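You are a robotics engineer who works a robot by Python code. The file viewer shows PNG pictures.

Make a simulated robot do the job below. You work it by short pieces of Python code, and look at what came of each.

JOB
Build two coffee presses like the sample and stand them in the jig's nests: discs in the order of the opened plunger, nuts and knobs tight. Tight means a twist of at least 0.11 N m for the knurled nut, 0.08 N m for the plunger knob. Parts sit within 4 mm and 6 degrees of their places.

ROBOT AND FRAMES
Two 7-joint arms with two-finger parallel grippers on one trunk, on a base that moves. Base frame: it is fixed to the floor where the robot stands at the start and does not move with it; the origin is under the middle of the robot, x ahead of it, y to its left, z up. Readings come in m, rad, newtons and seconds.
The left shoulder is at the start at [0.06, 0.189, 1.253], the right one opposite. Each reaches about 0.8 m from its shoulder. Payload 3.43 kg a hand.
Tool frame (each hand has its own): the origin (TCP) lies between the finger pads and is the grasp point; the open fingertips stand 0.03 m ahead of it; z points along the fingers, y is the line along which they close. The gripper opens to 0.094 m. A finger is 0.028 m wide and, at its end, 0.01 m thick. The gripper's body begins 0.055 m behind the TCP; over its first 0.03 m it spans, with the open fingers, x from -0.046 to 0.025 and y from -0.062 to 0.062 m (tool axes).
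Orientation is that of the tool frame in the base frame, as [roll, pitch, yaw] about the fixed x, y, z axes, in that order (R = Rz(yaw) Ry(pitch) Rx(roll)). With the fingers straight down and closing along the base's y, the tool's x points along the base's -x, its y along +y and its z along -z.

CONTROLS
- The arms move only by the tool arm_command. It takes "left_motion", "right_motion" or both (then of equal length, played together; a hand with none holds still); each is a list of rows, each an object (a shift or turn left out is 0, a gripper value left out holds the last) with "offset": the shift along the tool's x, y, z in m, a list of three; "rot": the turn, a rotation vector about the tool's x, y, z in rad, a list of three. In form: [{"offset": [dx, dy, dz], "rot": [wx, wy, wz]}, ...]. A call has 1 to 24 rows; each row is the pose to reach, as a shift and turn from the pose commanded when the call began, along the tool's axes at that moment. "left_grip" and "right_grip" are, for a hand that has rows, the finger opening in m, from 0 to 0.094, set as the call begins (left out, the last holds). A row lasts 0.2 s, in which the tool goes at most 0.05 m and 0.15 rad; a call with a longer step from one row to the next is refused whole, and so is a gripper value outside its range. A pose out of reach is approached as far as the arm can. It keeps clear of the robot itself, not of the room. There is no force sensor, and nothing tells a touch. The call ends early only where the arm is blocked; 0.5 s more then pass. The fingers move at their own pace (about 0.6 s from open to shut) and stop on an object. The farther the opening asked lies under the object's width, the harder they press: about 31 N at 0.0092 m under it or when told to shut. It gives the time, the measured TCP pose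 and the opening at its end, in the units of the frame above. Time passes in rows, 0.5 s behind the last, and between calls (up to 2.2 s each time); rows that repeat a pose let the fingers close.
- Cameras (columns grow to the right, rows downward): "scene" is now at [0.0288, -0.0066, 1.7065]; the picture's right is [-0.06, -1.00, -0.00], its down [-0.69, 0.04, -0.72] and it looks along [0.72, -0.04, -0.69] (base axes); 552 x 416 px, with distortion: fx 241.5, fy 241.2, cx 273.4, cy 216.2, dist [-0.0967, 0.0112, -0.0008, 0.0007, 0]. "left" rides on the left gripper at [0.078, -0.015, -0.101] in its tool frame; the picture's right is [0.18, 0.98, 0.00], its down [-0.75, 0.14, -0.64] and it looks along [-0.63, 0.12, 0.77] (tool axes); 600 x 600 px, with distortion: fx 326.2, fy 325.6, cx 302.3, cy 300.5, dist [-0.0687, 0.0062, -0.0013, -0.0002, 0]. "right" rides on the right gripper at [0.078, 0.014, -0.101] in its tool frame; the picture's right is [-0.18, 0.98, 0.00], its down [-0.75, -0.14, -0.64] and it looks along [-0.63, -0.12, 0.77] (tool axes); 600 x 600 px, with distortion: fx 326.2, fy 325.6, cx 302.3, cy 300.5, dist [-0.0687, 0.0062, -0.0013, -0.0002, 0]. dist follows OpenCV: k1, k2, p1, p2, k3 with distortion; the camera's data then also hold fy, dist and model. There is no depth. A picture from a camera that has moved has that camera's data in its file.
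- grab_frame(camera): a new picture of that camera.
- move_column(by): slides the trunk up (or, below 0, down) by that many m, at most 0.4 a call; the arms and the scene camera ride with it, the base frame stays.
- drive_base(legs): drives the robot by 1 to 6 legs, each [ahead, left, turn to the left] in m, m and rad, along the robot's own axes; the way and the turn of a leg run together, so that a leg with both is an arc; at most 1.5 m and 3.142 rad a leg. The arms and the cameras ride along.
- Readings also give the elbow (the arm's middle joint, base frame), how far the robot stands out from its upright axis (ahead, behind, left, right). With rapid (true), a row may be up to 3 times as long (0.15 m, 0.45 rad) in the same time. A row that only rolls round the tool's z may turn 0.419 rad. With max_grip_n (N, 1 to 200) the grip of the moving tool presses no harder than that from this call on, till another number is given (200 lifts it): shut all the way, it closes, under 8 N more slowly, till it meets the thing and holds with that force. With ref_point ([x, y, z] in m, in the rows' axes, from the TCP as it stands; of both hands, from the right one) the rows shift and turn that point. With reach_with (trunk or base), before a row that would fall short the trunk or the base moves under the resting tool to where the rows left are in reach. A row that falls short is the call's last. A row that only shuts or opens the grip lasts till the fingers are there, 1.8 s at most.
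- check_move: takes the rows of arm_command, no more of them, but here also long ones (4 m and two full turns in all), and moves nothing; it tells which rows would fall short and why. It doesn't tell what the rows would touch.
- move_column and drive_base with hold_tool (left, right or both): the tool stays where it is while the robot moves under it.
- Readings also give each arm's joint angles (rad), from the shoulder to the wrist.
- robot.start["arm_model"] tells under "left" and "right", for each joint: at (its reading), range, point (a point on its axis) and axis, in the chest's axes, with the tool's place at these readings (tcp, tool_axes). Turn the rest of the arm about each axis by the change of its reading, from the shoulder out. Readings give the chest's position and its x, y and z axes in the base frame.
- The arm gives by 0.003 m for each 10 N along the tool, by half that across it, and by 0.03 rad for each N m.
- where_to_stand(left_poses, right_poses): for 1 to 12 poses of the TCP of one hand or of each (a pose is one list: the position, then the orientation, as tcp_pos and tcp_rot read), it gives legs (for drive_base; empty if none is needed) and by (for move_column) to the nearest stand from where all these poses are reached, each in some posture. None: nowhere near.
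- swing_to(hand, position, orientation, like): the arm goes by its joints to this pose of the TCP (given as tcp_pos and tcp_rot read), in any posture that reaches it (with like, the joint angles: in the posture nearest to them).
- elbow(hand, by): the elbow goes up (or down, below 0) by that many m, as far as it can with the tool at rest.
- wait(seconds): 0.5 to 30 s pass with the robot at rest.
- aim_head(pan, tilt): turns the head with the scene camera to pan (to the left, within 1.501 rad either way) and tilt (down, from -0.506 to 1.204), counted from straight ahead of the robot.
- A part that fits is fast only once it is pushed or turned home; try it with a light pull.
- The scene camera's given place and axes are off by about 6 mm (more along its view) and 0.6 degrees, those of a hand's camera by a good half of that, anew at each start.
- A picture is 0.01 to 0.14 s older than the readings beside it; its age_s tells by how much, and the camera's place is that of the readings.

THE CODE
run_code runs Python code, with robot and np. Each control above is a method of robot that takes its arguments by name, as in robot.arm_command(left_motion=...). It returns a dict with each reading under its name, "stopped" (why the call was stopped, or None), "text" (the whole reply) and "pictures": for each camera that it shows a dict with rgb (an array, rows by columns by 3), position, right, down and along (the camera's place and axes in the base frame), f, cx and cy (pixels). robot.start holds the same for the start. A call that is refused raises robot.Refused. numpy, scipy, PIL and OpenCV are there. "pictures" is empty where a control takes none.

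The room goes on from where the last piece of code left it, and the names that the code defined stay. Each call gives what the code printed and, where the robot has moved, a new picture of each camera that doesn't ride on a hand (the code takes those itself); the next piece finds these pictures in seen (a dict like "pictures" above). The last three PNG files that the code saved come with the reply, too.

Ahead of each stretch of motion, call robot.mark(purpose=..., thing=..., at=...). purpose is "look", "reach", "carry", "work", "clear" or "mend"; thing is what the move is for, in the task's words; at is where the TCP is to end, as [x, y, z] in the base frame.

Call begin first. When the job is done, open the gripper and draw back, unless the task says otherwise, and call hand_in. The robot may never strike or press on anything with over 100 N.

Request:
begin()

```text
The code runs in /workdir/runs/start0.
time: 0.0
left_tcp_pos: [0.4397, 0.1524, 1.1465]
left_tcp_rot: [3.14, -0.003, -3.142]
left_gripper_width: 0.0939
left_joint angles: [-0.094, 0.316, 0.251, 1.792, 0.0, 0.782, 0.094]
left_elbow: [0.2226, 0.1707, 1.5198]
right_tcp_pos: [0.3212, -0.4337, 1.117]
right_tcp_rot: [3.142, -0.002, 3.141]
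right_gripper_width: 0.094
right_joint angles: [0.75, 0.332, 0.236, 1.927, 0.0, 0.646, -0.75]
right_elbow: [0.1765, -0.3007, 1.5174]
trunk travel left (down, up): [-0.825, 0.165]
robot x, y, heading: [-0.0021, -0.001, 0.0]
stands out: [0.485, 0.23, 0.259, 0.495]
chest position: [0.0016, -0.0012, 1.2526]
chest axes: [[1.0, 0.0, -0.0013], [0.0, 1.0, 0.0008], [0.0013, -0.0008, 1.0]]
head pan, tilt: [-0.061, 0.761]
at 0 s; pictures: scene
```

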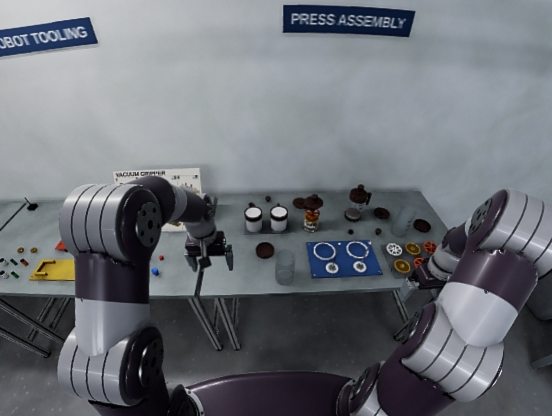

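```python
import cv2, json
from PIL import Image
print({k:(v if k!='pictures' else None) for k,v in robot.start.items()})
def save(p,name,scale=1,crop=None):
    im=p['rgb']
    if crop: im=im[crop[1]:crop[3],crop[0]:crop[2]]
    if scale!=1: im=cv2.resize(im,None,fx=scale,fy=scale,interpolation=cv2.INTER_CUBIC)
    Image.fromarray(im).save(name)
r=robot.grab_frame(camera='scene'); S0=r['pictures']['scene']
print({k:v for k,v in S0.items() if k!='rgb'})
save(S0,'s.png',5,(220,170,460,310))
L0=robot.grab_frame(camera='left')['pictures']['left']; save(L0,'l.png',1.5)
R0=robot.grab_frame(camera='right')['pictures']['right']; save(R0,'r.png',1.5)
print({k:v for k,v in R0.items() if k!='rgb'})
```

```text
{'stopped': None, 'text': 'time: 0.0\nleft_tcp_pos: [0.4397, 0.1524, 1.1465]\nleft_tcp_rot: [3.14, -0.003, -3.142]\nleft_gripper_width: 0.0939\nleft_joint angles: [-0.094, 0.316, 0.251, 1.792, 0.0, 0.782, 0.094]\nleft_elbow: [0.2226, 0.1707, 1.5198]\nright_tcp_pos: [0.3212, -0.4337, 1.117]\nright_tcp_rot: [3.142, -0.002, 3.141]\nright_gripper_width: 0.094\nright_joint angles: [0.75, 0.332, 0.236, 1.927, 0.0, 0.646, -0.75]\nright_elbow: [0.1765, -0.3007, 1.5174]\ntrunk travel left (down, up): [-0.825, 0.165]\nrobot x, y, heading: [-0.0021, -0.001, 0.0]\nstands out: [0.485, 0.23, 0.259, 0.495]\nchest position: [0.0016, -0.0012, 1.2526]\nchest axes: [[1.0, 0.0, -0.0013], [0.0, 1.0, 0.0008], [0.0013, -0.0008, 1.0]]\nhead pan, tilt: [-0.061, 0.761]', 'time': 0.0, 'left_tcp_pos': [0.4397, 0.1524, 1.1465], 'left_tcp_rot': [3.14, -0.003, -3.142], 'left_gripper_width': 0.0939, 'left_joint angles': [-0.094, 0.316, 0.251, 1.792, 0.0, 0.782, 0.094], 'left_elbow': [0.2226, 0.1707, 1.5198], 'right_tcp_pos': [0.3212, -0.4337, 1.117], 'right_tcp_rot': [3.142, -0.002, 3.141], 'right_gripper_width':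 0.094, 'right_joint angles': [0.75, 0.332, 0.236, 1.927, 0.0, 0.646, -0.75], 'right_elbow': [0.1765, -0.3007, 1.5174], 'trunk travel left (down, up)': [-0.825, 0.165], 'robot x, y, heading': [-0.0021, -0.001, 0.0], 'stands out': [0.485, 0.23, 0.259, 0.495], 'chest position': [0.0016, -0.0012, 1.2526], 'chest axes': [[1.0, 0.0, -0.0013], [0.0, 1.0, 0.0008], [0.0013, -0.0008, 1.0]], 'head pan, tilt': [-0.061, 0.761], 'pictures': None, 'arm_model': {'left': {'at': [-0.0946, 0.3159, 0.25098, 1.7928, -0.00017, 0.78156, 0.0946], 'range': [[-2.25147, 2.25147], [-0.31416, 2.70526], [-0.45379, 1.65806], [0.03491, 2.56563], [-2.86234, 2.86234], [-2.00713, 0.95993], [-3.00197, 3.00197]], 'point': [[0.0585, 0.1897, -0.0997], [0.0584, 0.1898, 0.0003], [0.1073, 0.1853, 0.1513], [0.2211, 0.1746, 0.2667], [0.3064, 0.1664, 0.2299], [0.4356, 0.1541, 0.0995], [0.4357, 0.1541, 0.0295]], 'axis': [[-0.0013, 0.0008, 1.0], [0.0944, 0.9955, -0.0007], [0.0944, 0.9955, -0.0007], [0.0944, 0.9955, -0.0007], [-0.7024, 0.0671, 0.7086], [0.0945, 0.9955, -0.0006], [-0.0016, 0.0007, 1.0]], 'slides': [False, False, False, False, False, False, False], 'tcp': [0.4359, 0.154, -0.1055], 'tool_axes': [[-1.0, 0.0, -0.0016], [0.0, 1.0, -0.0007], [0.0016, -0.0007, -1.0]]}, 'right': {'at': [0.75067, 0.33249, 0.2351, 1.92772, 0.00017, 0.64612, -0.75084], 'range': [[-2.25147, 2.25147], [-0.31416, 2.70526], [-0.45379, 1.65806], [0.03491, 2.56563], [-2.86234, 2.86234], [-2.00713, 0.95993], [-3.00197, 3.00197]], 'point': [[0.0585, -0.1879, -0.0994], [0.0584, -0.1878, 0.0006], [0.096, -0.2231, 0.1508], [0.1797, -0.3011, 0.2662], [0.2381, -0.3556, 0.2181], [0.3193, -0.4313, 0.0714], [0.3194, -0.4314, 0.0014]], 'axis': [[0.0013, -0.0008, -1.0], [0.6822, 0.7312, 0.0003], [0.6822, 0.7312, 0.0003], [0.6822, 0.7312, 0.0003],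 [0.4414, -0.4115, -0.7974], [0.6823, 0.7311, 0.0004], [0.0016, -0.001, -1.0]], 'slides': [False, False, False, False, False, False, False], 'tcp': [0.3196, -0.4315, -0.1336], 'tool_axes': [[-1.0, 0.0, -0.0016], [0.0, 1.0, -0.001], [0.0016, -0.001, -1.0]]}}}
{'position': array([ 0.0288, -0.0066,  1.7065]), 'right': array([-6.030e-02, -9.982e-01, -7.000e-04]), 'down': array([-0.6888,  0.0421, -0.7237]), 'along': array([ 0.7224, -0.0432, -0.6901]), 'f': 241.5, 'cx': 273.4, 'cy': 216.2, 'fy': 241.2, 'dist': array([-0.0967,  0.0112, -0.0008,  0.0007,  0.    ]), 'model': 'radial', 'age_s': 0.028}
{'position': array([ 0.2451, -0.4196,  1.2186]), 'right': array([ 1.858e-01,  9.826e-01, -8.000e-04]), 'down': array([ 0.7542, -0.1422,  0.641 ]), 'along': array([ 0.6298, -0.1196, -0.7675]), 'f': 326.2, 'cx': 302.3, 'cy': 300.5, 'fy': 325.6, 'dist': array([-0.0687,  0.0062, -0.0013, -0.0002,  0.    ]), 'model': 'radial', 'age_s': 0.043}
at 0 s; pictures: s.png, l.png, r.png
```

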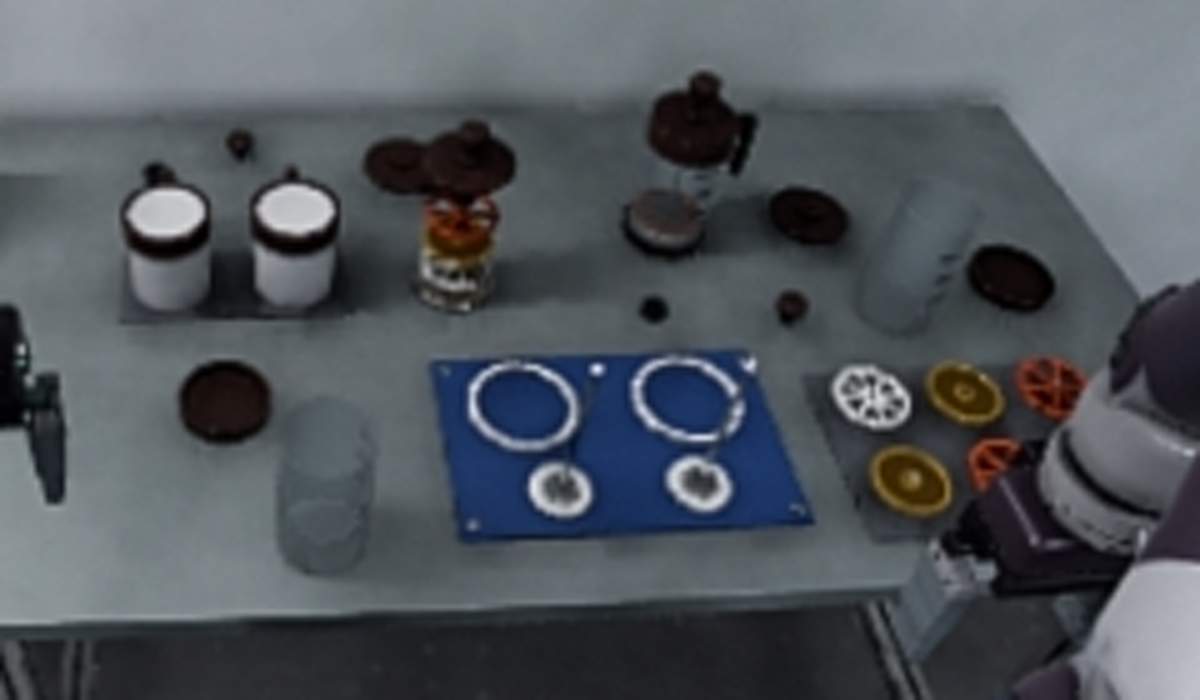

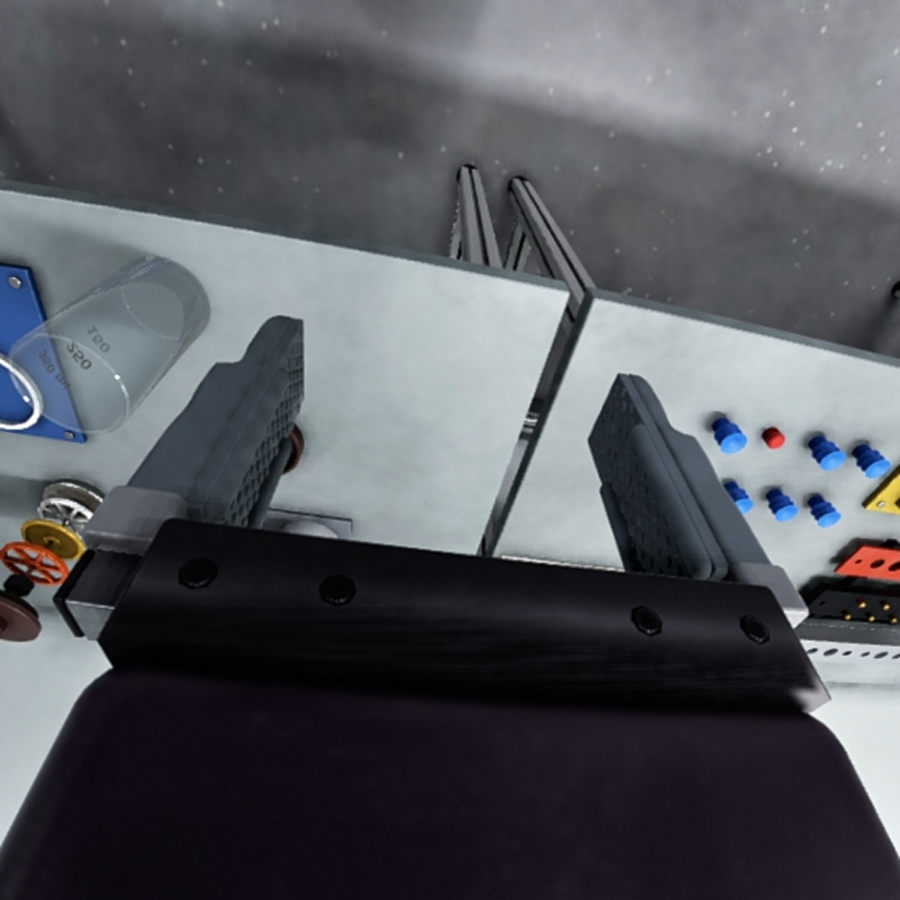

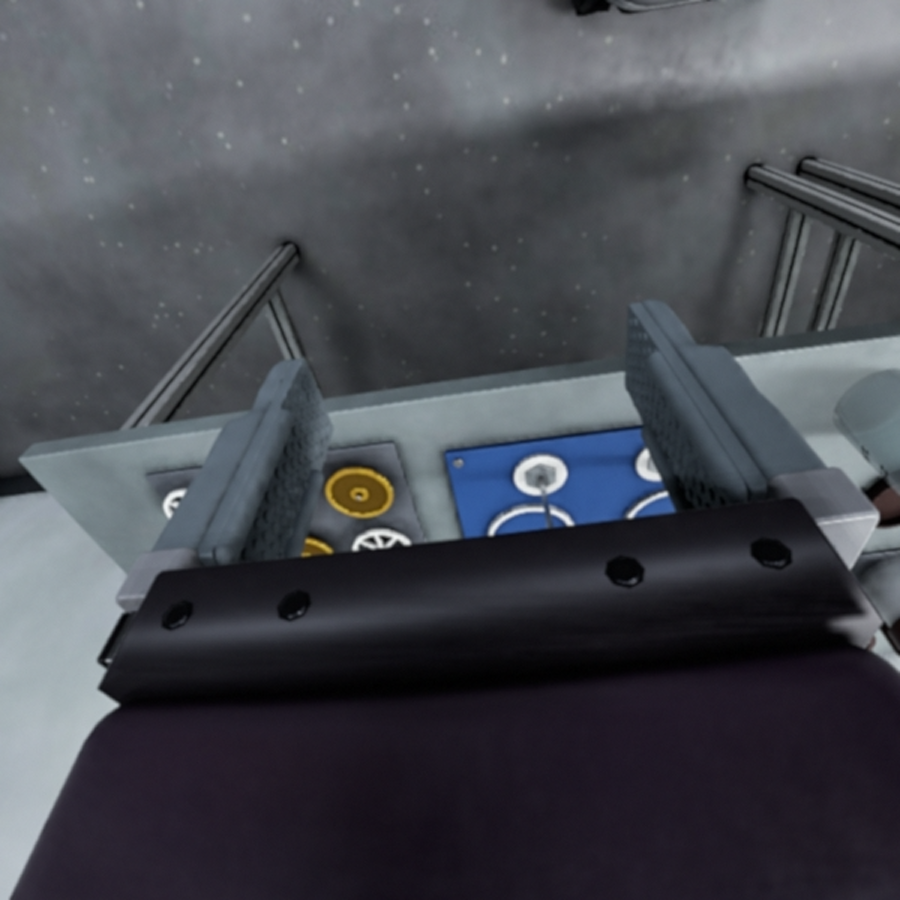

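```python
from scipy.spatial.transform import Rotation as Rot
def K(p): return np.array([[p['f'],0,p['cx']],[0,p['fy'],p['cy']],[0,0,1.]])
def Rc(p):
    M=np.array([p['right'],p['down'],p['along']]).T
    u,s,vt=np.linalg.svd(M); return u@vt
def ray(p,uv):
    n=cv2.undistortPointsIter(np.array([[uv]],float),K(p),np.array(p['dist'],float),None,None,(3,50,1e-9))[0,0]
    d=Rc(p)@np.array([n[0],n[1],1]); return d/np.linalg.norm(d)
def onz(p,uv,z):
    d=ray(p,uv); o=np.array(p['position']); return o+d*(z-o[2])/d[2]
def proj(p,X):
    X=np.atleast_2d(np.array(X,float)); c=(X-np.array(p['position']))@Rc(p)
    x=c[:,0]/c[:,2]; y=c[:,1]/c[:,2]; r2=x*x+y*y
    k1,k2,p1,p2,k3=p['dist']; f=1+k1*r2+k2*r2*r2+k3*r2**3
    xd=x*f+2*p1*x*y+p2*(r2+2*x*x); yd=y*f+p1*(r2+2*y*y)+2*p2*x*y
    o=np.stack([p['f']*xd+p['cx'],p['fy']*yd+p['cy']],1)
    return o if len(o)>1 else o[0]
def tri(obs):
    A=np.zeros((3,3));b=np.zeros(3)
    for p,uv in obs:
        d=ray(p,uv);M=np.eye(3)-np.outer(d,d);A+=M;b+=M@np.array(p['position'])
    X=np.linalg.solve(A,b)
    return X,[np.round(proj(p,X)-np.array(uv),1) for p,uv in obs]
np.set_printoptions(precision=4,suppress=True,linewidth=150)
def s5(u,v): return (220+(u+.5)/5-.5,170+(v+.5)/5-.5)
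def h(u,v): return ((u+.5)/1.5-.5,(v+.5)/1.5-.5)
print(tri([(S0,s5(798,509)),(R0,h(458,463))]))
print(tri([(S0,s5(472,525)),(L0,h(15,282))]))
print(tri([(S0,s5(445,371)),(L0,h(69,436))]))
print(tri([(S0,s5(910,480)),(R0,h(358,493))]))
print(tri([(S0,s5(700,483)),(R0,h(540,474))]))
fr=[robot.grab_frame(camera='scene')['pictures']['scene']['rgb'].astype(float) for i in range(6)]
print(np.std(fr,axis=0).mean())
m=np.mean(fr,axis=0)
im=cv2.resize(m[175:250,235:380],None,fx=9,fy=9,interpolation=cv2.INTER_LANCZOS4)
Image.fromarray((255*(np.clip(im,0,255)/255)**0.65).astype(np.uint8)).save('s.png')
save(L0,'l.png',5,(0,300,110,440))
```

```text
(array([ 0.5459, -0.4728,  0.8718]), [array([-0.1,  0.2]), array([-0.1,  0.5])])
(array([ 0.5663, -0.2061,  0.8522]), [array([ 0. , -0.3]), array([ 0.2, -1. ])])
(array([ 0.7355, -0.2103,  0.8511]), [array([-0.2, -0.8]), array([-0.1, -2.4])])
(array([ 0.5613, -0.5759,  0.8781]), [array([-0.2,  0.2]), array([-0.4,  0.7])])
(array([ 0.5766, -0.398 ,  0.8713]), [array([-0.2,  0.5]), array([-0.3,  1.4])])
0.6627397656215932
at 0 s; pictures: s.png, l.png
```

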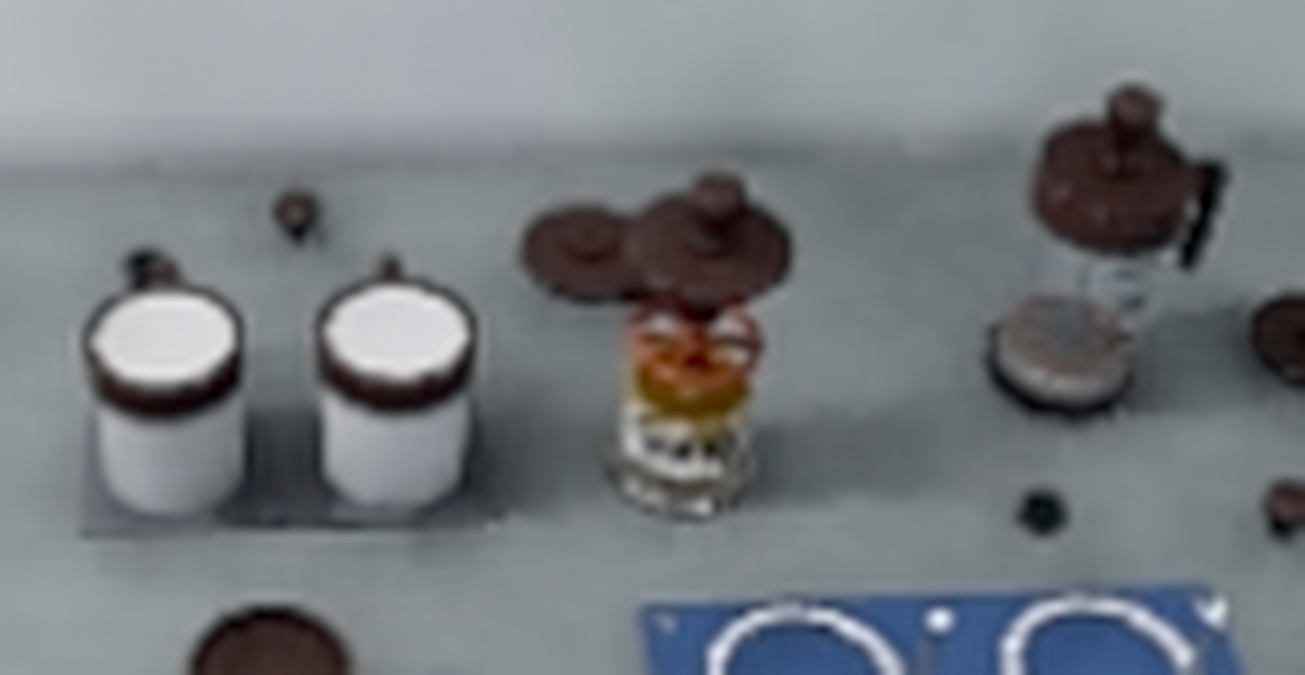

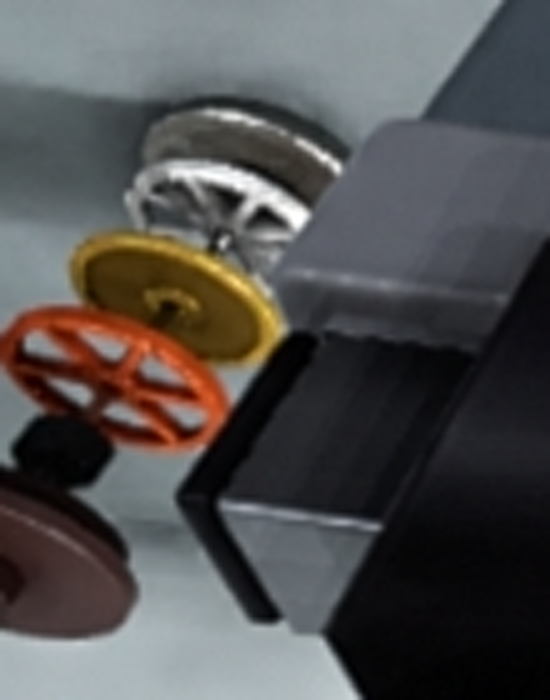

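```python
Z=0.85
for n,(u,v),z in [('baseL',(225,402),.01),('glassL bottom',(322,530),0),('glassR bottom',(895,300),0),('baseR',(1011,277),.01),('lidR',(808,215),.01),('lidL',(403,165),.01),('knobR',(792,303),.02),('knobL',(239,142),.02),('nutR',(653,308),.01),('nutL',(157,175),.01),
 ('pegL1',(168,283),0),('pegL2',(293,279),0),('sample',(663,228),0),('opened',(455,283),0),('nestL',(523,405),.01),('nestR',(688,398),.01),('holdL',(561,489),.015),('holdR',(699,483),.015),
 ('w1',(871,397),.005),('y1',(964,393),.005),('o1',(1052,386),.005),('y2',(910,480),.005),('o2',(1000,470),.005),('tableFR',(1000,104),0),('tablefront',(500,610),0)]:
    print(n,onz(S0,s5(u,v),Z+z))
for n,b,t in [('rodL',(561,489),(597,370)),('rodR',(699,483),(750,364)),('glassL',(322,530),(326,440)),('peg',(168,283),(166,212)),('sample',(663,228),(705,85)),('opened',(455,283),(475,132))]:
    B=onz(S0,s5(*b),Z+.005); d=ray(S0,s5(*t)); o=S0['position']; s=np.dot((B-o)[:2],d[:2])/np.dot(d[:2],d[:2]); print(n,B,o+s*d)
im=cv2.resize(m[195:290,330:460],None,fx=9,fy=9,interpolation=cv2.INTER_LANCZOS4)
Image.fromarray((255*(np.clip(im,0,255)/255)**0.65).astype(np.uint8)).save('s.png')
save(R0,'r.png',4,(80,270,460,380))
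save(L0,'l.png',4,(0,150,220,320))
```

```text
baseL [ 0.7001 -0.0074  0.86  ]
glassL bottom [ 0.5696 -0.0822  0.85  ]
glassR bottom [ 0.7905 -0.6759  0.85  ]
baseR [ 0.8039 -0.8058  0.86  ]
lidR [ 0.9075 -0.6267  0.86  ]
lidL [ 1.0125 -0.2106  0.86  ]
knobR [ 0.776  -0.5552  0.87  ]
knobL [ 1.0502 -0.035   0.87  ]
nutR [ 0.7877 -0.422   0.86  ]
nutL [1.0122 0.0548 0.86  ]
pegL1 [0.8601 0.0435 0.85  ]
pegL2 [ 0.8581 -0.0799  0.85  ]
sample [ 0.9077 -0.4704  0.85  ]
opened [ 0.8427 -0.2391  0.85  ]
nestL [ 0.6798 -0.2713  0.86  ]
nestR [ 0.6771 -0.4222  0.86  ]
holdL [ 0.5861 -0.2832  0.865 ]
holdR [ 0.5831 -0.4015  0.865 ]
w1 [ 0.6691 -0.596   0.855 ]
y1 [ 0.6665 -0.6875  0.855 ]
o1 [ 0.6674 -0.7787  0.855 ]
y2 [ 0.5773 -0.5931  0.855 ]
o2 [ 0.5802 -0.6801  0.855 ]
tableFR [ 1.0962 -0.9532  0.85  ]
tablefront [ 0.4874 -0.2146  0.85  ]
rodL [ 0.5927 -0.2865  0.855 ] [ 0.5925 -0.2868  1.0113]
rodR [ 0.5897 -0.4062  0.855 ] [ 0.5899 -0.406   1.0114]
glassL [ 0.5664 -0.0818  0.855 ] [ 0.5665 -0.081   0.9774]
peg [0.8552 0.0432 0.855 ] [0.8554 0.0396 0.9493]
sample [ 0.9026 -0.4677  0.855 ] [ 0.9031 -0.4668  1.0386]
opened [ 0.8379 -0.2377  0.855 ] [ 0.8386 -0.2354  1.0445]
at 0 s; pictures: s.png, r.png, l.png
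```

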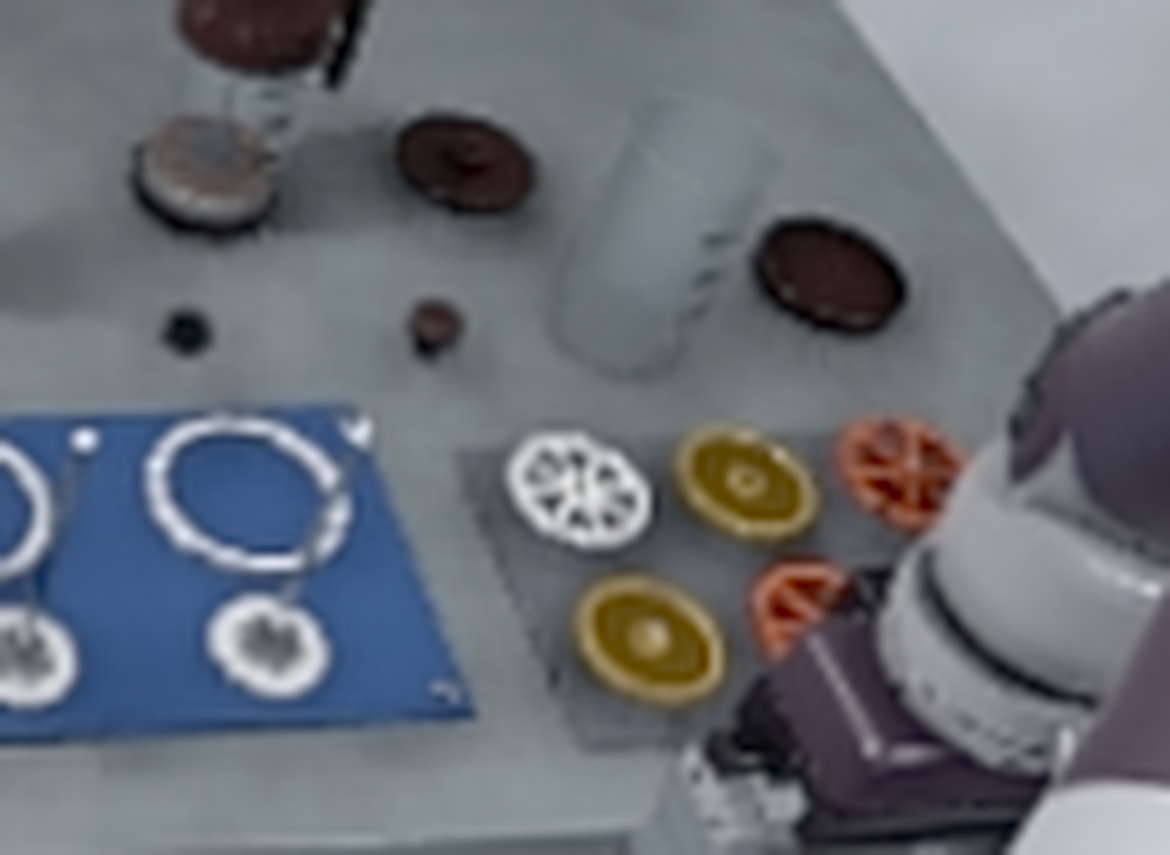

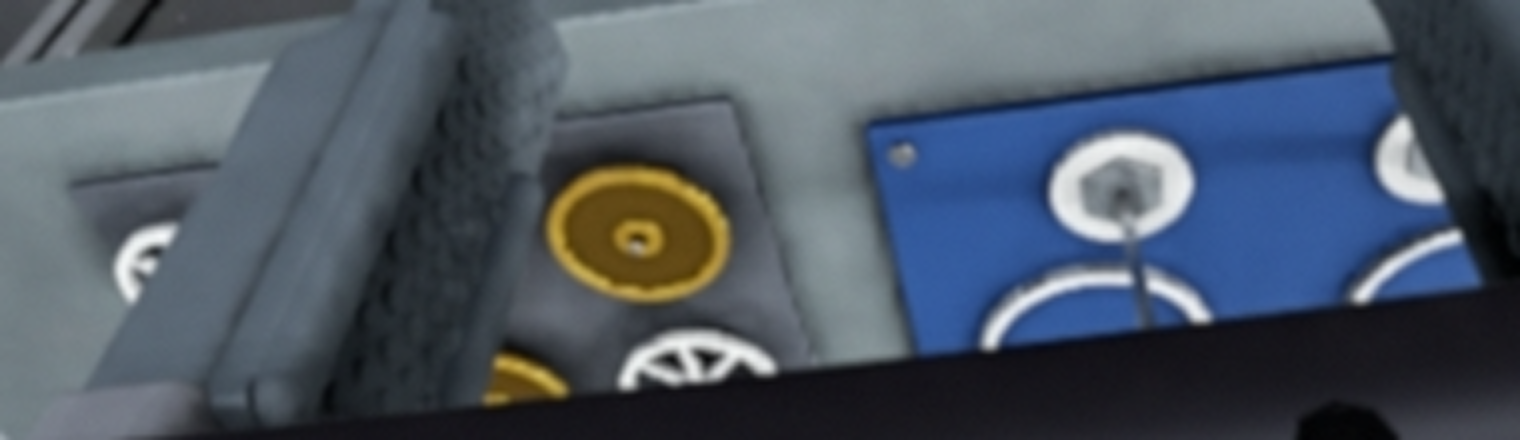

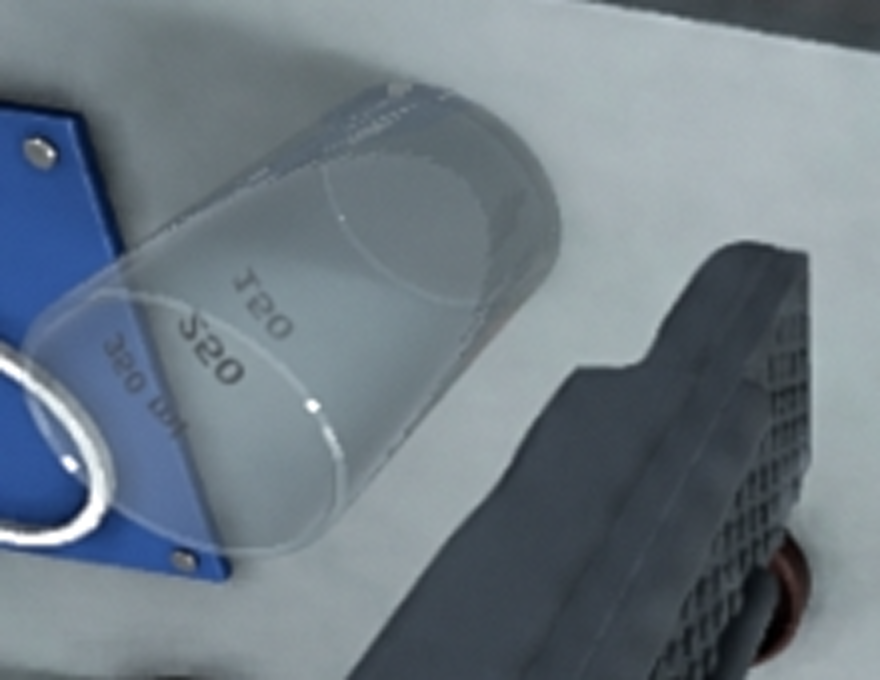

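```python
for P in [[1.05,-0.035,0.88],[1.5,-0.3,0.88],[0.9,-0.3,0.88],[0.6,-0.3,0.88]]:
    try:
        r=robot.where_to_stand(left_poses=[P+[np.pi,0,np.pi]]); print(P,r['text'])
    except Exception as e: print(P,e)
print(onz(R0,h(600,12),0.0),onz(R0,h(600,12),0.1),onz(R0,h(700,3),0.1))
print(onz(R0,h(290,248),0.0),onz(R0,h(755,172),0.0),onz(L0,h(467,168),0))
print(onz(L0,h(565,290),0.85),onz(R0,h(22,458),0.85))
save(S0,'s.png',2.5)
print([a for a in dir(robot) if not a.startswith('_')])
```

```text
[1.05, -0.035, 0.88] legs: [[0.525, -0.075, 0.0], [0.0, 0.0, -0.262]]
by: 0.0
[1.5, -0.3, 0.88] legs: None
by: None
[0.9, -0.3, 0.88] legs: [[0.45, -0.3, 0.0]]
by: 0.0
[0.6, -0.3, 0.88] legs: [[0.225, -0.225, 0.0]]
by: 0.0
[ 0.2169 -0.1289  0.    ] [ 0.2192 -0.1528  0.1   ] [0.2325 0.024  0.1   ]
[ 0.5353 -0.8824  0.    ] [0.5604 0.2166 0.    ] [0.5557 0.2054 0.    ]
[0.4971 0.2569 0.85  ] [ 0.4735 -0.9259  0.85  ]
['Refused', 'start']
at 0 s; pictures: scene, s.png
```

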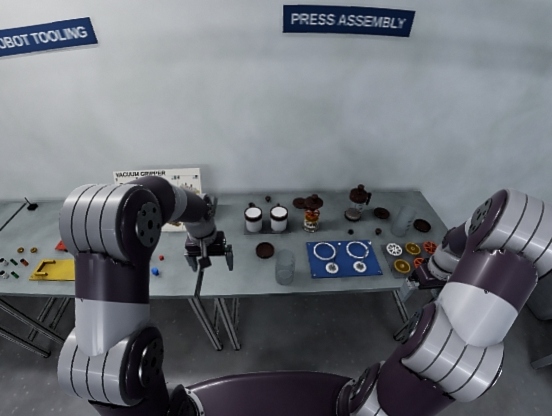

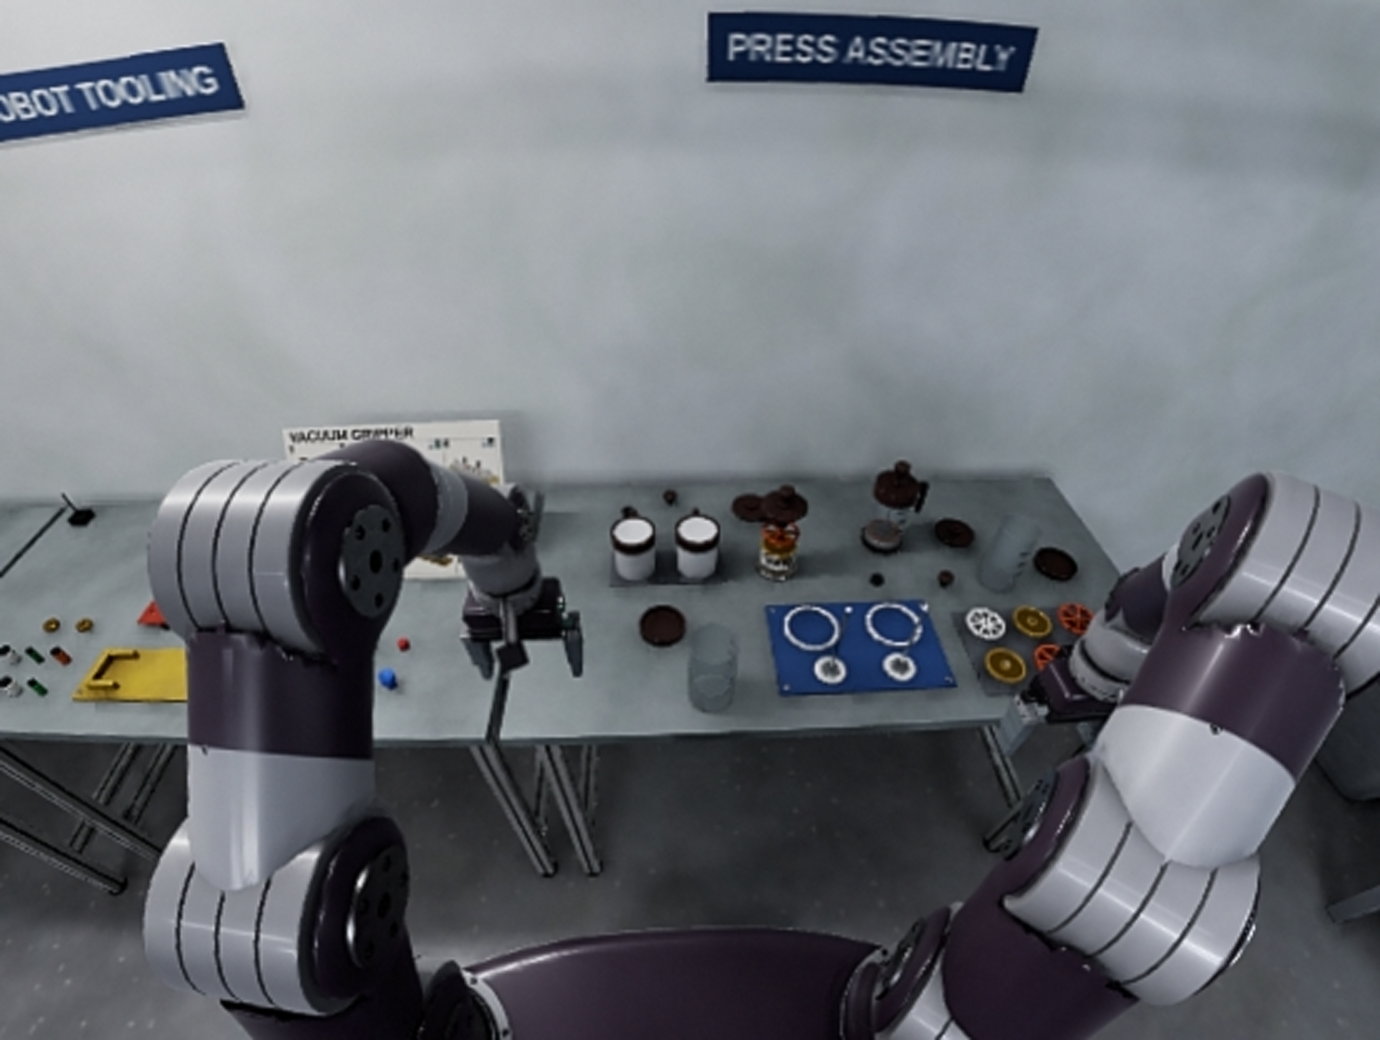

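```python
import pickle,time
AM=robot.start['arm_model']
ST=dict(robot.start)
FR={}   # all frames
def upd(r):
    global ST
    ST={k:v for k,v in r.items() if k!='pictures'}
    return r
def pose(hand,st=None):
    st=st or ST
    return np.array(st[hand+'_tcp_pos'],float),Rot.from_euler('xyz',st[hand+'_tcp_rot']).as_matrix()
def grab(cam,name):
    r=robot.grab_frame(camera=cam); p=dict(r['pictures'][cam]); p['cam']=cam
    if 'left_tcp_pos' in r: upd(r)
    p['st']=dict(ST); FR[name]=p
    pickle.dump(p,open('fr_%s.pkl'%name,'wb'))
    return p
for n,p,c in [('S0',S0,'scene'),('L0',L0,'left'),('R0',R0,'right')]:
    p['cam']=c;p['st']=dict(ST);FR[n]=p
def fk(hand,q,st=None,allp=False):
    st=st or ST; a=AM[hand]
    R=np.eye(3);t=np.zeros(3);pts=[];axs=[]
    for i in range(7):
        ax=np.array(a['axis'][i]);ax=ax/np.linalg.norm(ax);pt=np.array(a['point'][i])
        pts.append(R@pt+t);axs.append(R@ax)
        Ri=Rot.from_rotvec(ax*(q[i]-a['at'][i])).as_matrix()
        t=t+R@(pt-Ri@pt);R=R@Ri
    p=R@np.array(a['tcp'])+t; Rt=R@np.array(a['tool_axes']).T
    C=np.array(st['chest axes']).T;c=np.array(st['chest position'])
    if allp: return C@p+c,C@Rt,[C@x+c for x in pts],[C@x for x in axs]
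    return C@p+c,C@Rt
print(fk('left',ST['left_joint angles']),fk('right',ST['right_joint angles']))
robot.mark(purpose='reach',thing='jig and discs',at=[0.54,-0.79,1.117])
r=upd(robot.drive_base(legs=[[0.22,-0.36,0]])); print(r['text'])
S1=grab('scene','S1');L1=grab('left','L1');R1=grab('right','R1')
save(S1,'s.png',3.5,(120,140,440,380));save(L1,'l.png',2,(0,60,600,440));save(R1,'r.png',2,(0,60,600,440))
```

```text
(array([0.4376, 0.1531, 1.1468]), array([[-1.    , -0.0001,  0.0005],
       [-0.0001,  1.    , -0.    ],
       [-0.0005, -0.    , -1.    ]])) (array([ 0.3213, -0.4325,  1.1183]), array([[-1.    ,  0.    ,  0.0005],
       [ 0.    ,  1.    , -0.0006],
       [-0.0005, -0.0006, -1.    ]]))
time: 3.0
left_tcp_pos: [0.6594, -0.2105, 1.1458]
left_tcp_rot: [3.139, -0.004, 3.14]
left_gripper_width: 0.0939
left_joint angles: [-0.094, 0.318, 0.25, 1.791, -0.002, 0.785, 0.096]
left_elbow: [0.4439, -0.1872, 1.5211]
right_tcp_pos: [0.5429, -0.7956, 1.1158]
right_tcp_rot: [3.14, -0.004, 3.139]
right_gripper_width: 0.094
right_joint angles: [0.75, 0.335, 0.234, 1.925, 0.0, 0.648, -0.75]
right_elbow: [0.3987, -0.6644, 1.5182]
trunk travel left (down, up): [-0.825, 0.165]
robot x, y, heading: [0.2192, -0.363, -0.002]
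stands out: [0.486, 0.238, 0.259, 0.496]
chest position: [0.2218, -0.3631, 1.2521]
chest axes: [[1.0, -0.0022, -0.0019], [0.0022, 1.0, 0.0015], [0.0019, -0.0015, 1.0]]
head pan, tilt: [-0.061, 0.761]
at 3 s; pictures: scene, s.png, l.png, r.png
```

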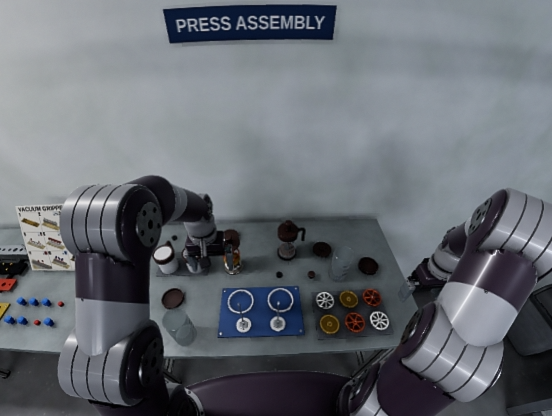

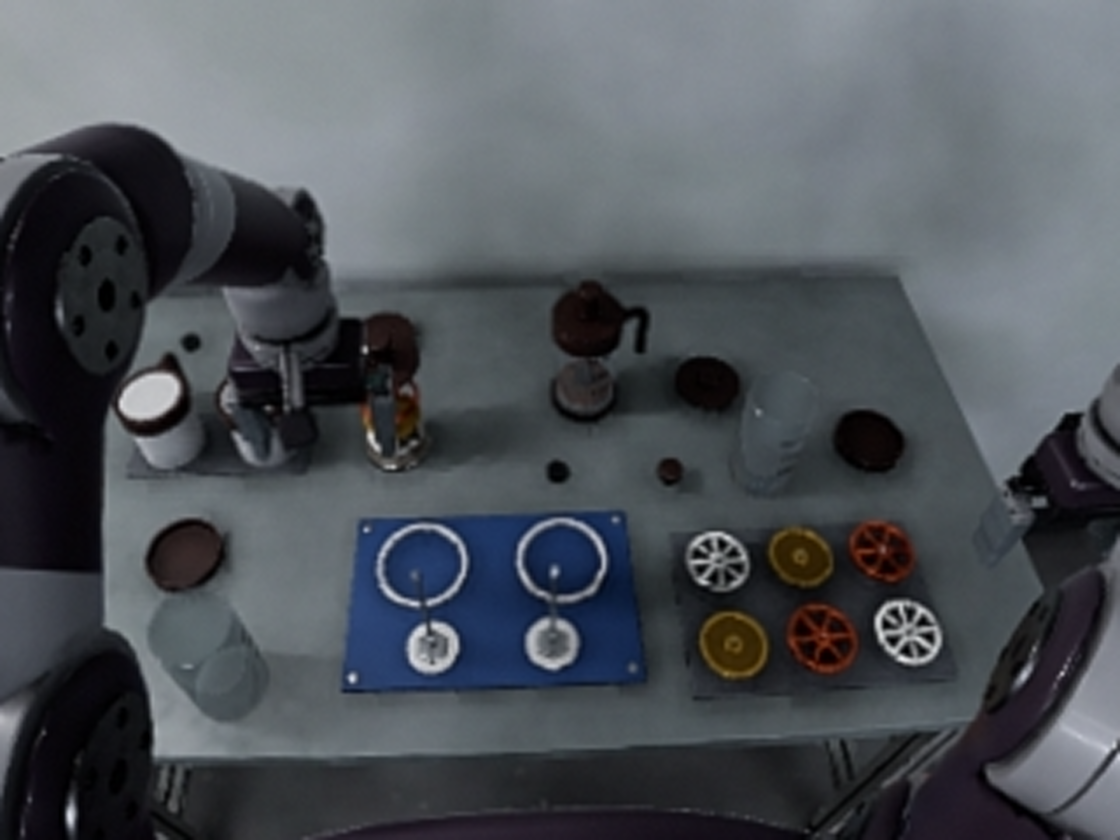

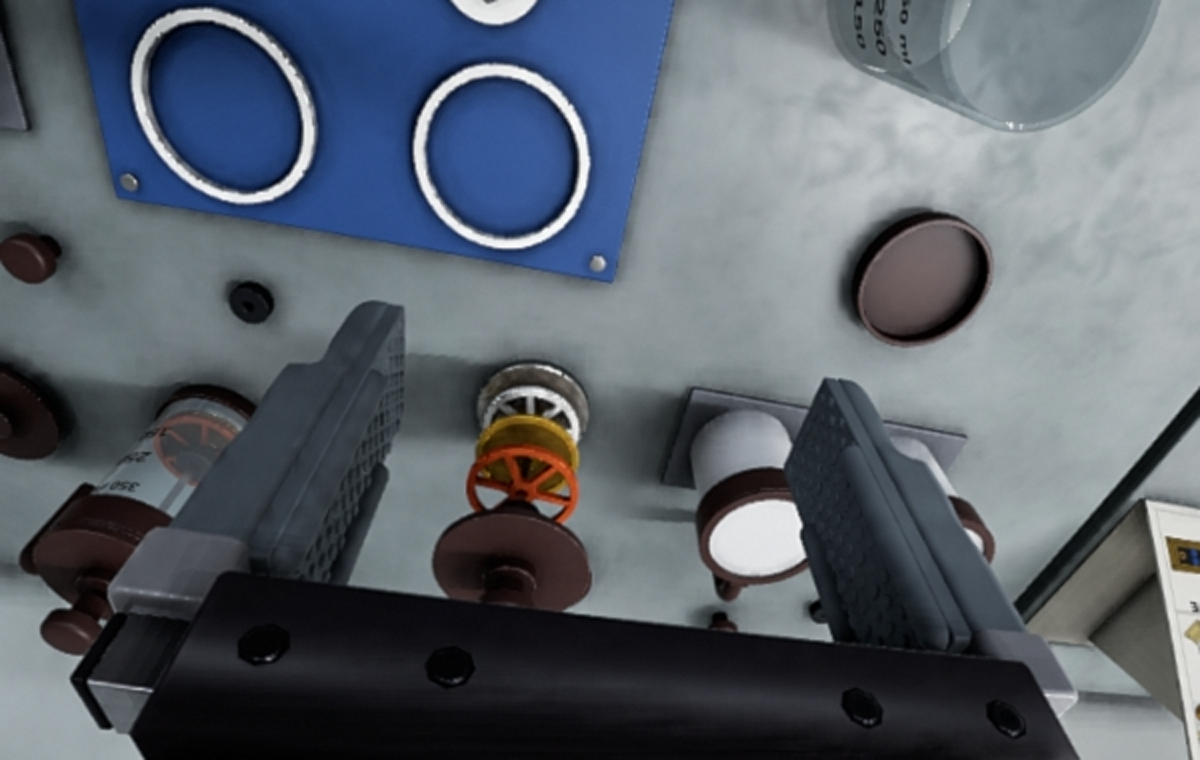

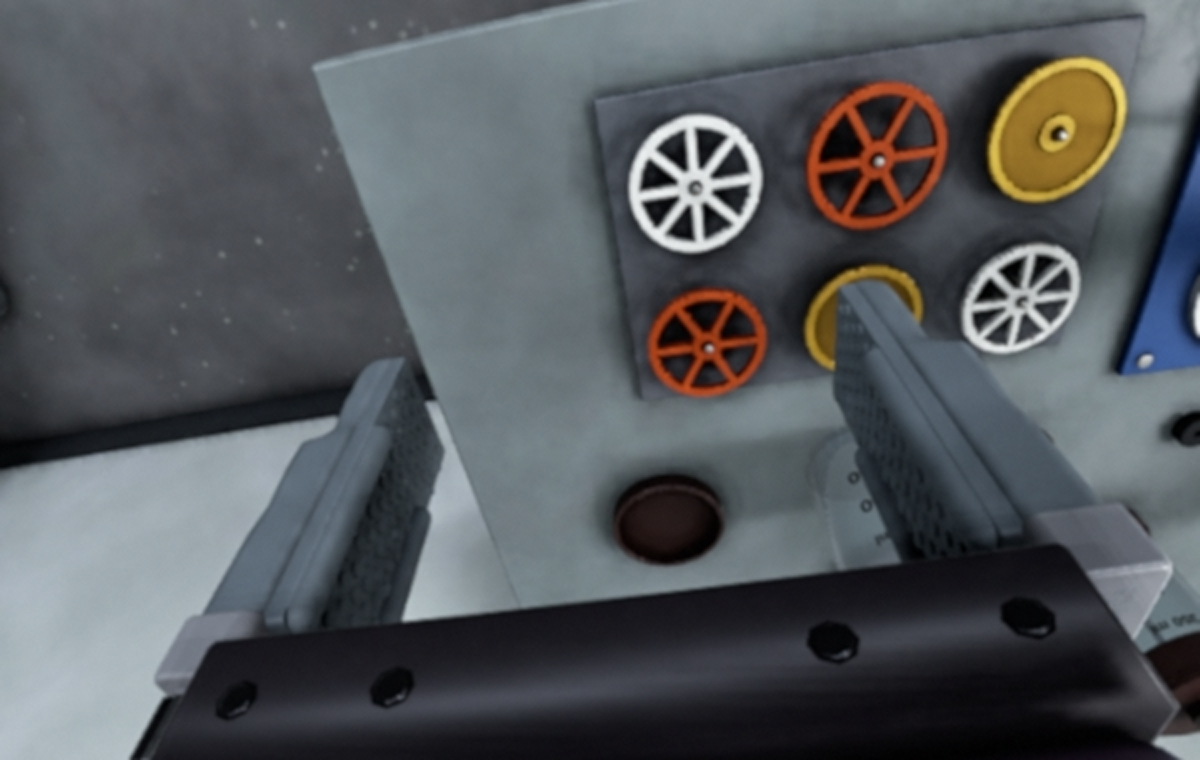

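```python
def zoom(p,name,crop,scale,gam=0.7,marks=None,grid=0):
    x0,y0,x1,y1=crop
    im=cv2.resize(p['rgb'][y0:y1,x0:x1].astype(np.float32),None,fx=scale,fy=scale,interpolation=cv2.INTER_CUBIC)
    im=np.ascontiguousarray((255*(np.clip(im,0,255)/255)**gam).astype(np.uint8))
    f=lambda u,v:(int(round(((u-x0+.5)*scale-.5)*16)),int(round(((v-y0+.5)*scale-.5)*16)))
    if grid:
        for u in range(-(-x0//grid)*grid,x1,grid):
            X=f(u,0)[0]//16; cv2.line(im,(X,0),(X,10),(255,255,0),1); cv2.putText(im,str(u),(X+2,22),0,0.45,(255,255,0),1)
        for v in range(-(-y0//grid)*grid,y1,grid):
            Y=f(0,v)[1]//16; cv2.line(im,(0,Y),(10,Y),(255,255,0),1); cv2.putText(im,str(v),(12,Y+5),0,0.45,(255,255,0),1)
    for mk in marks or []:
        col=(0,255,0)
        if isinstance(mk,tuple) and len(mk)==2 and np.ndim(mk[0])>0: mk,col=mk
        for u,v in np.atleast_2d(mk):
            if abs(u)<3000 and abs(v)<3000: cv2.circle(im,f(u,v),24,col,-1,cv2.LINE_AA,4)
    if name: Image.fromarray(im).save(name)
    return im
zoom(L1,'a.png',(0,160,170,400),5,0.6,grid=20)
zoom(L1,'b.png',(200,220,440,390),5,0.6,grid=20)
save(L1,'c.png',1.6)
```

```text
at 3 s; pictures: a.png, b.png, c.png
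```

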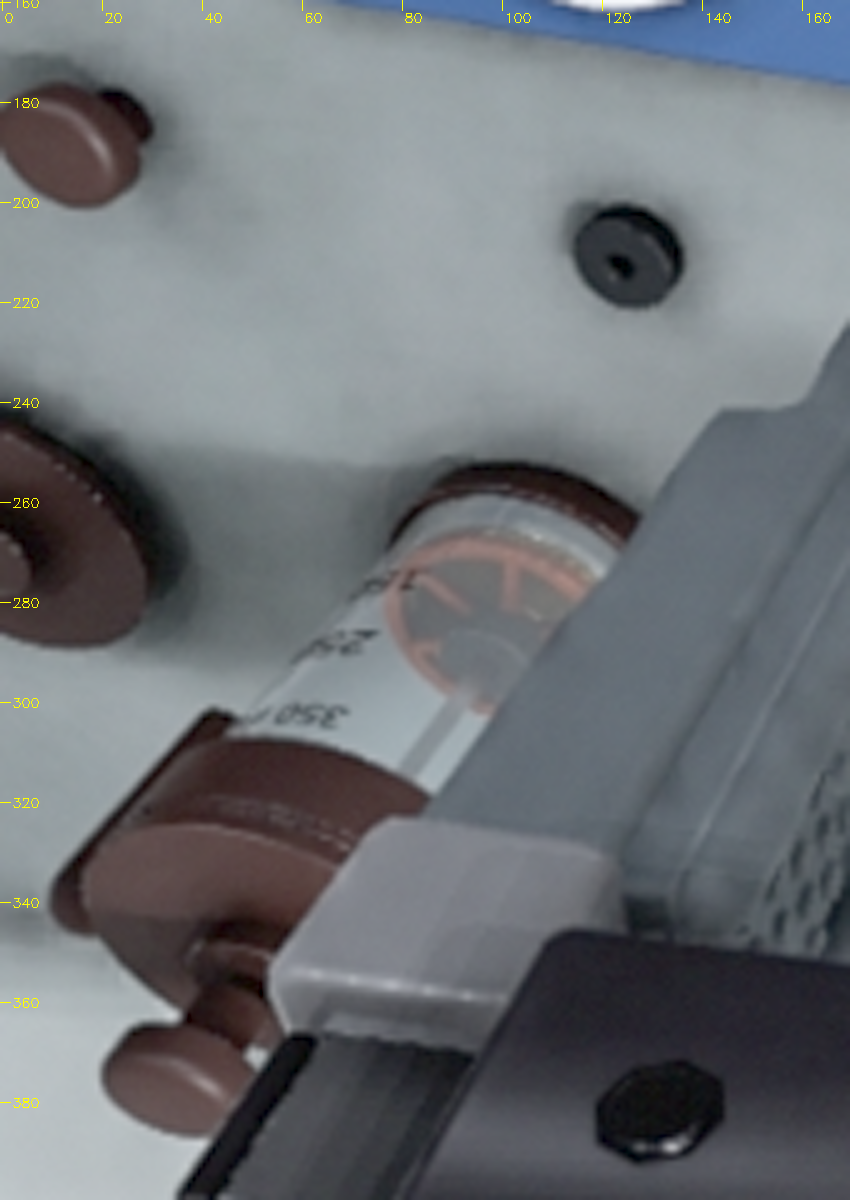

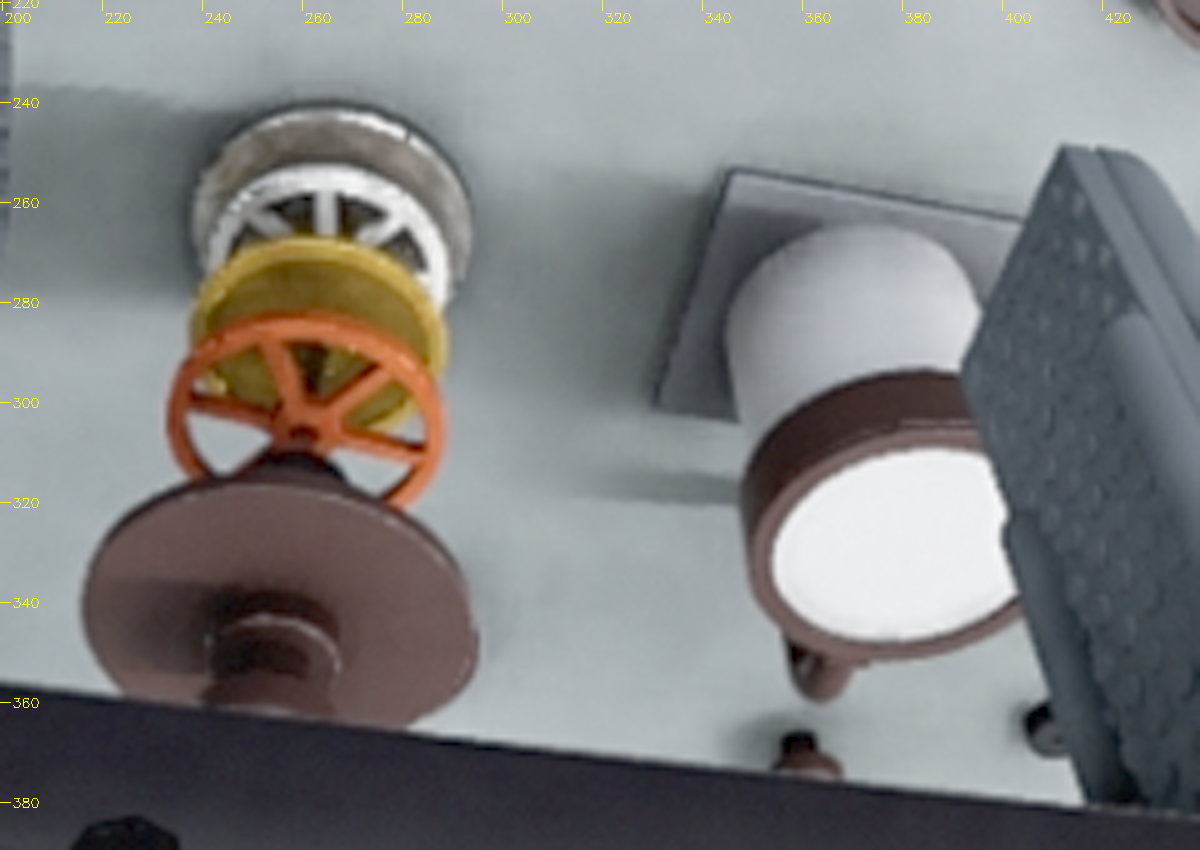

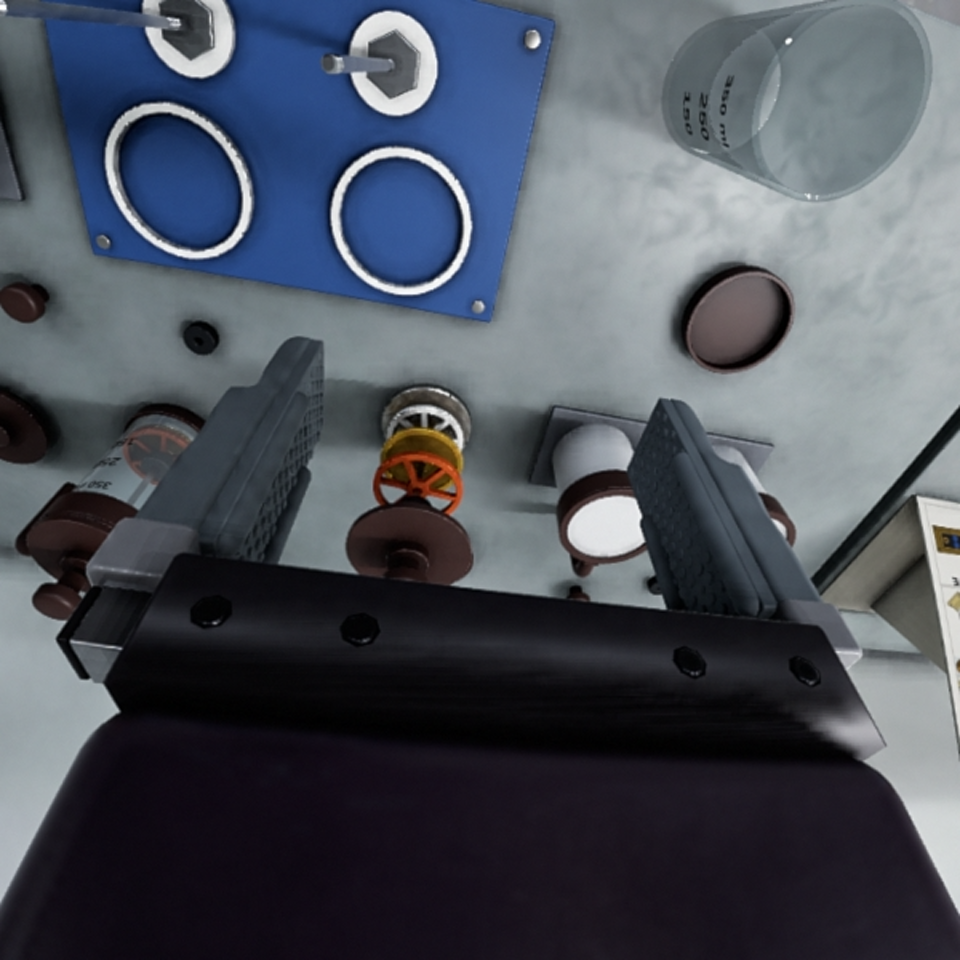

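```python
zoom(L1,'a.png',(0,0,350,215),4,0.8,grid=20)
zoom(L1,'b.png',(400,0,600,240),5,1.0,grid=20)
zoom(R1,'c.png',(285,55,600,350),4,0.7,grid=20)
```

```text
at 3 s; pictures: a.png, b.png, c.png
```

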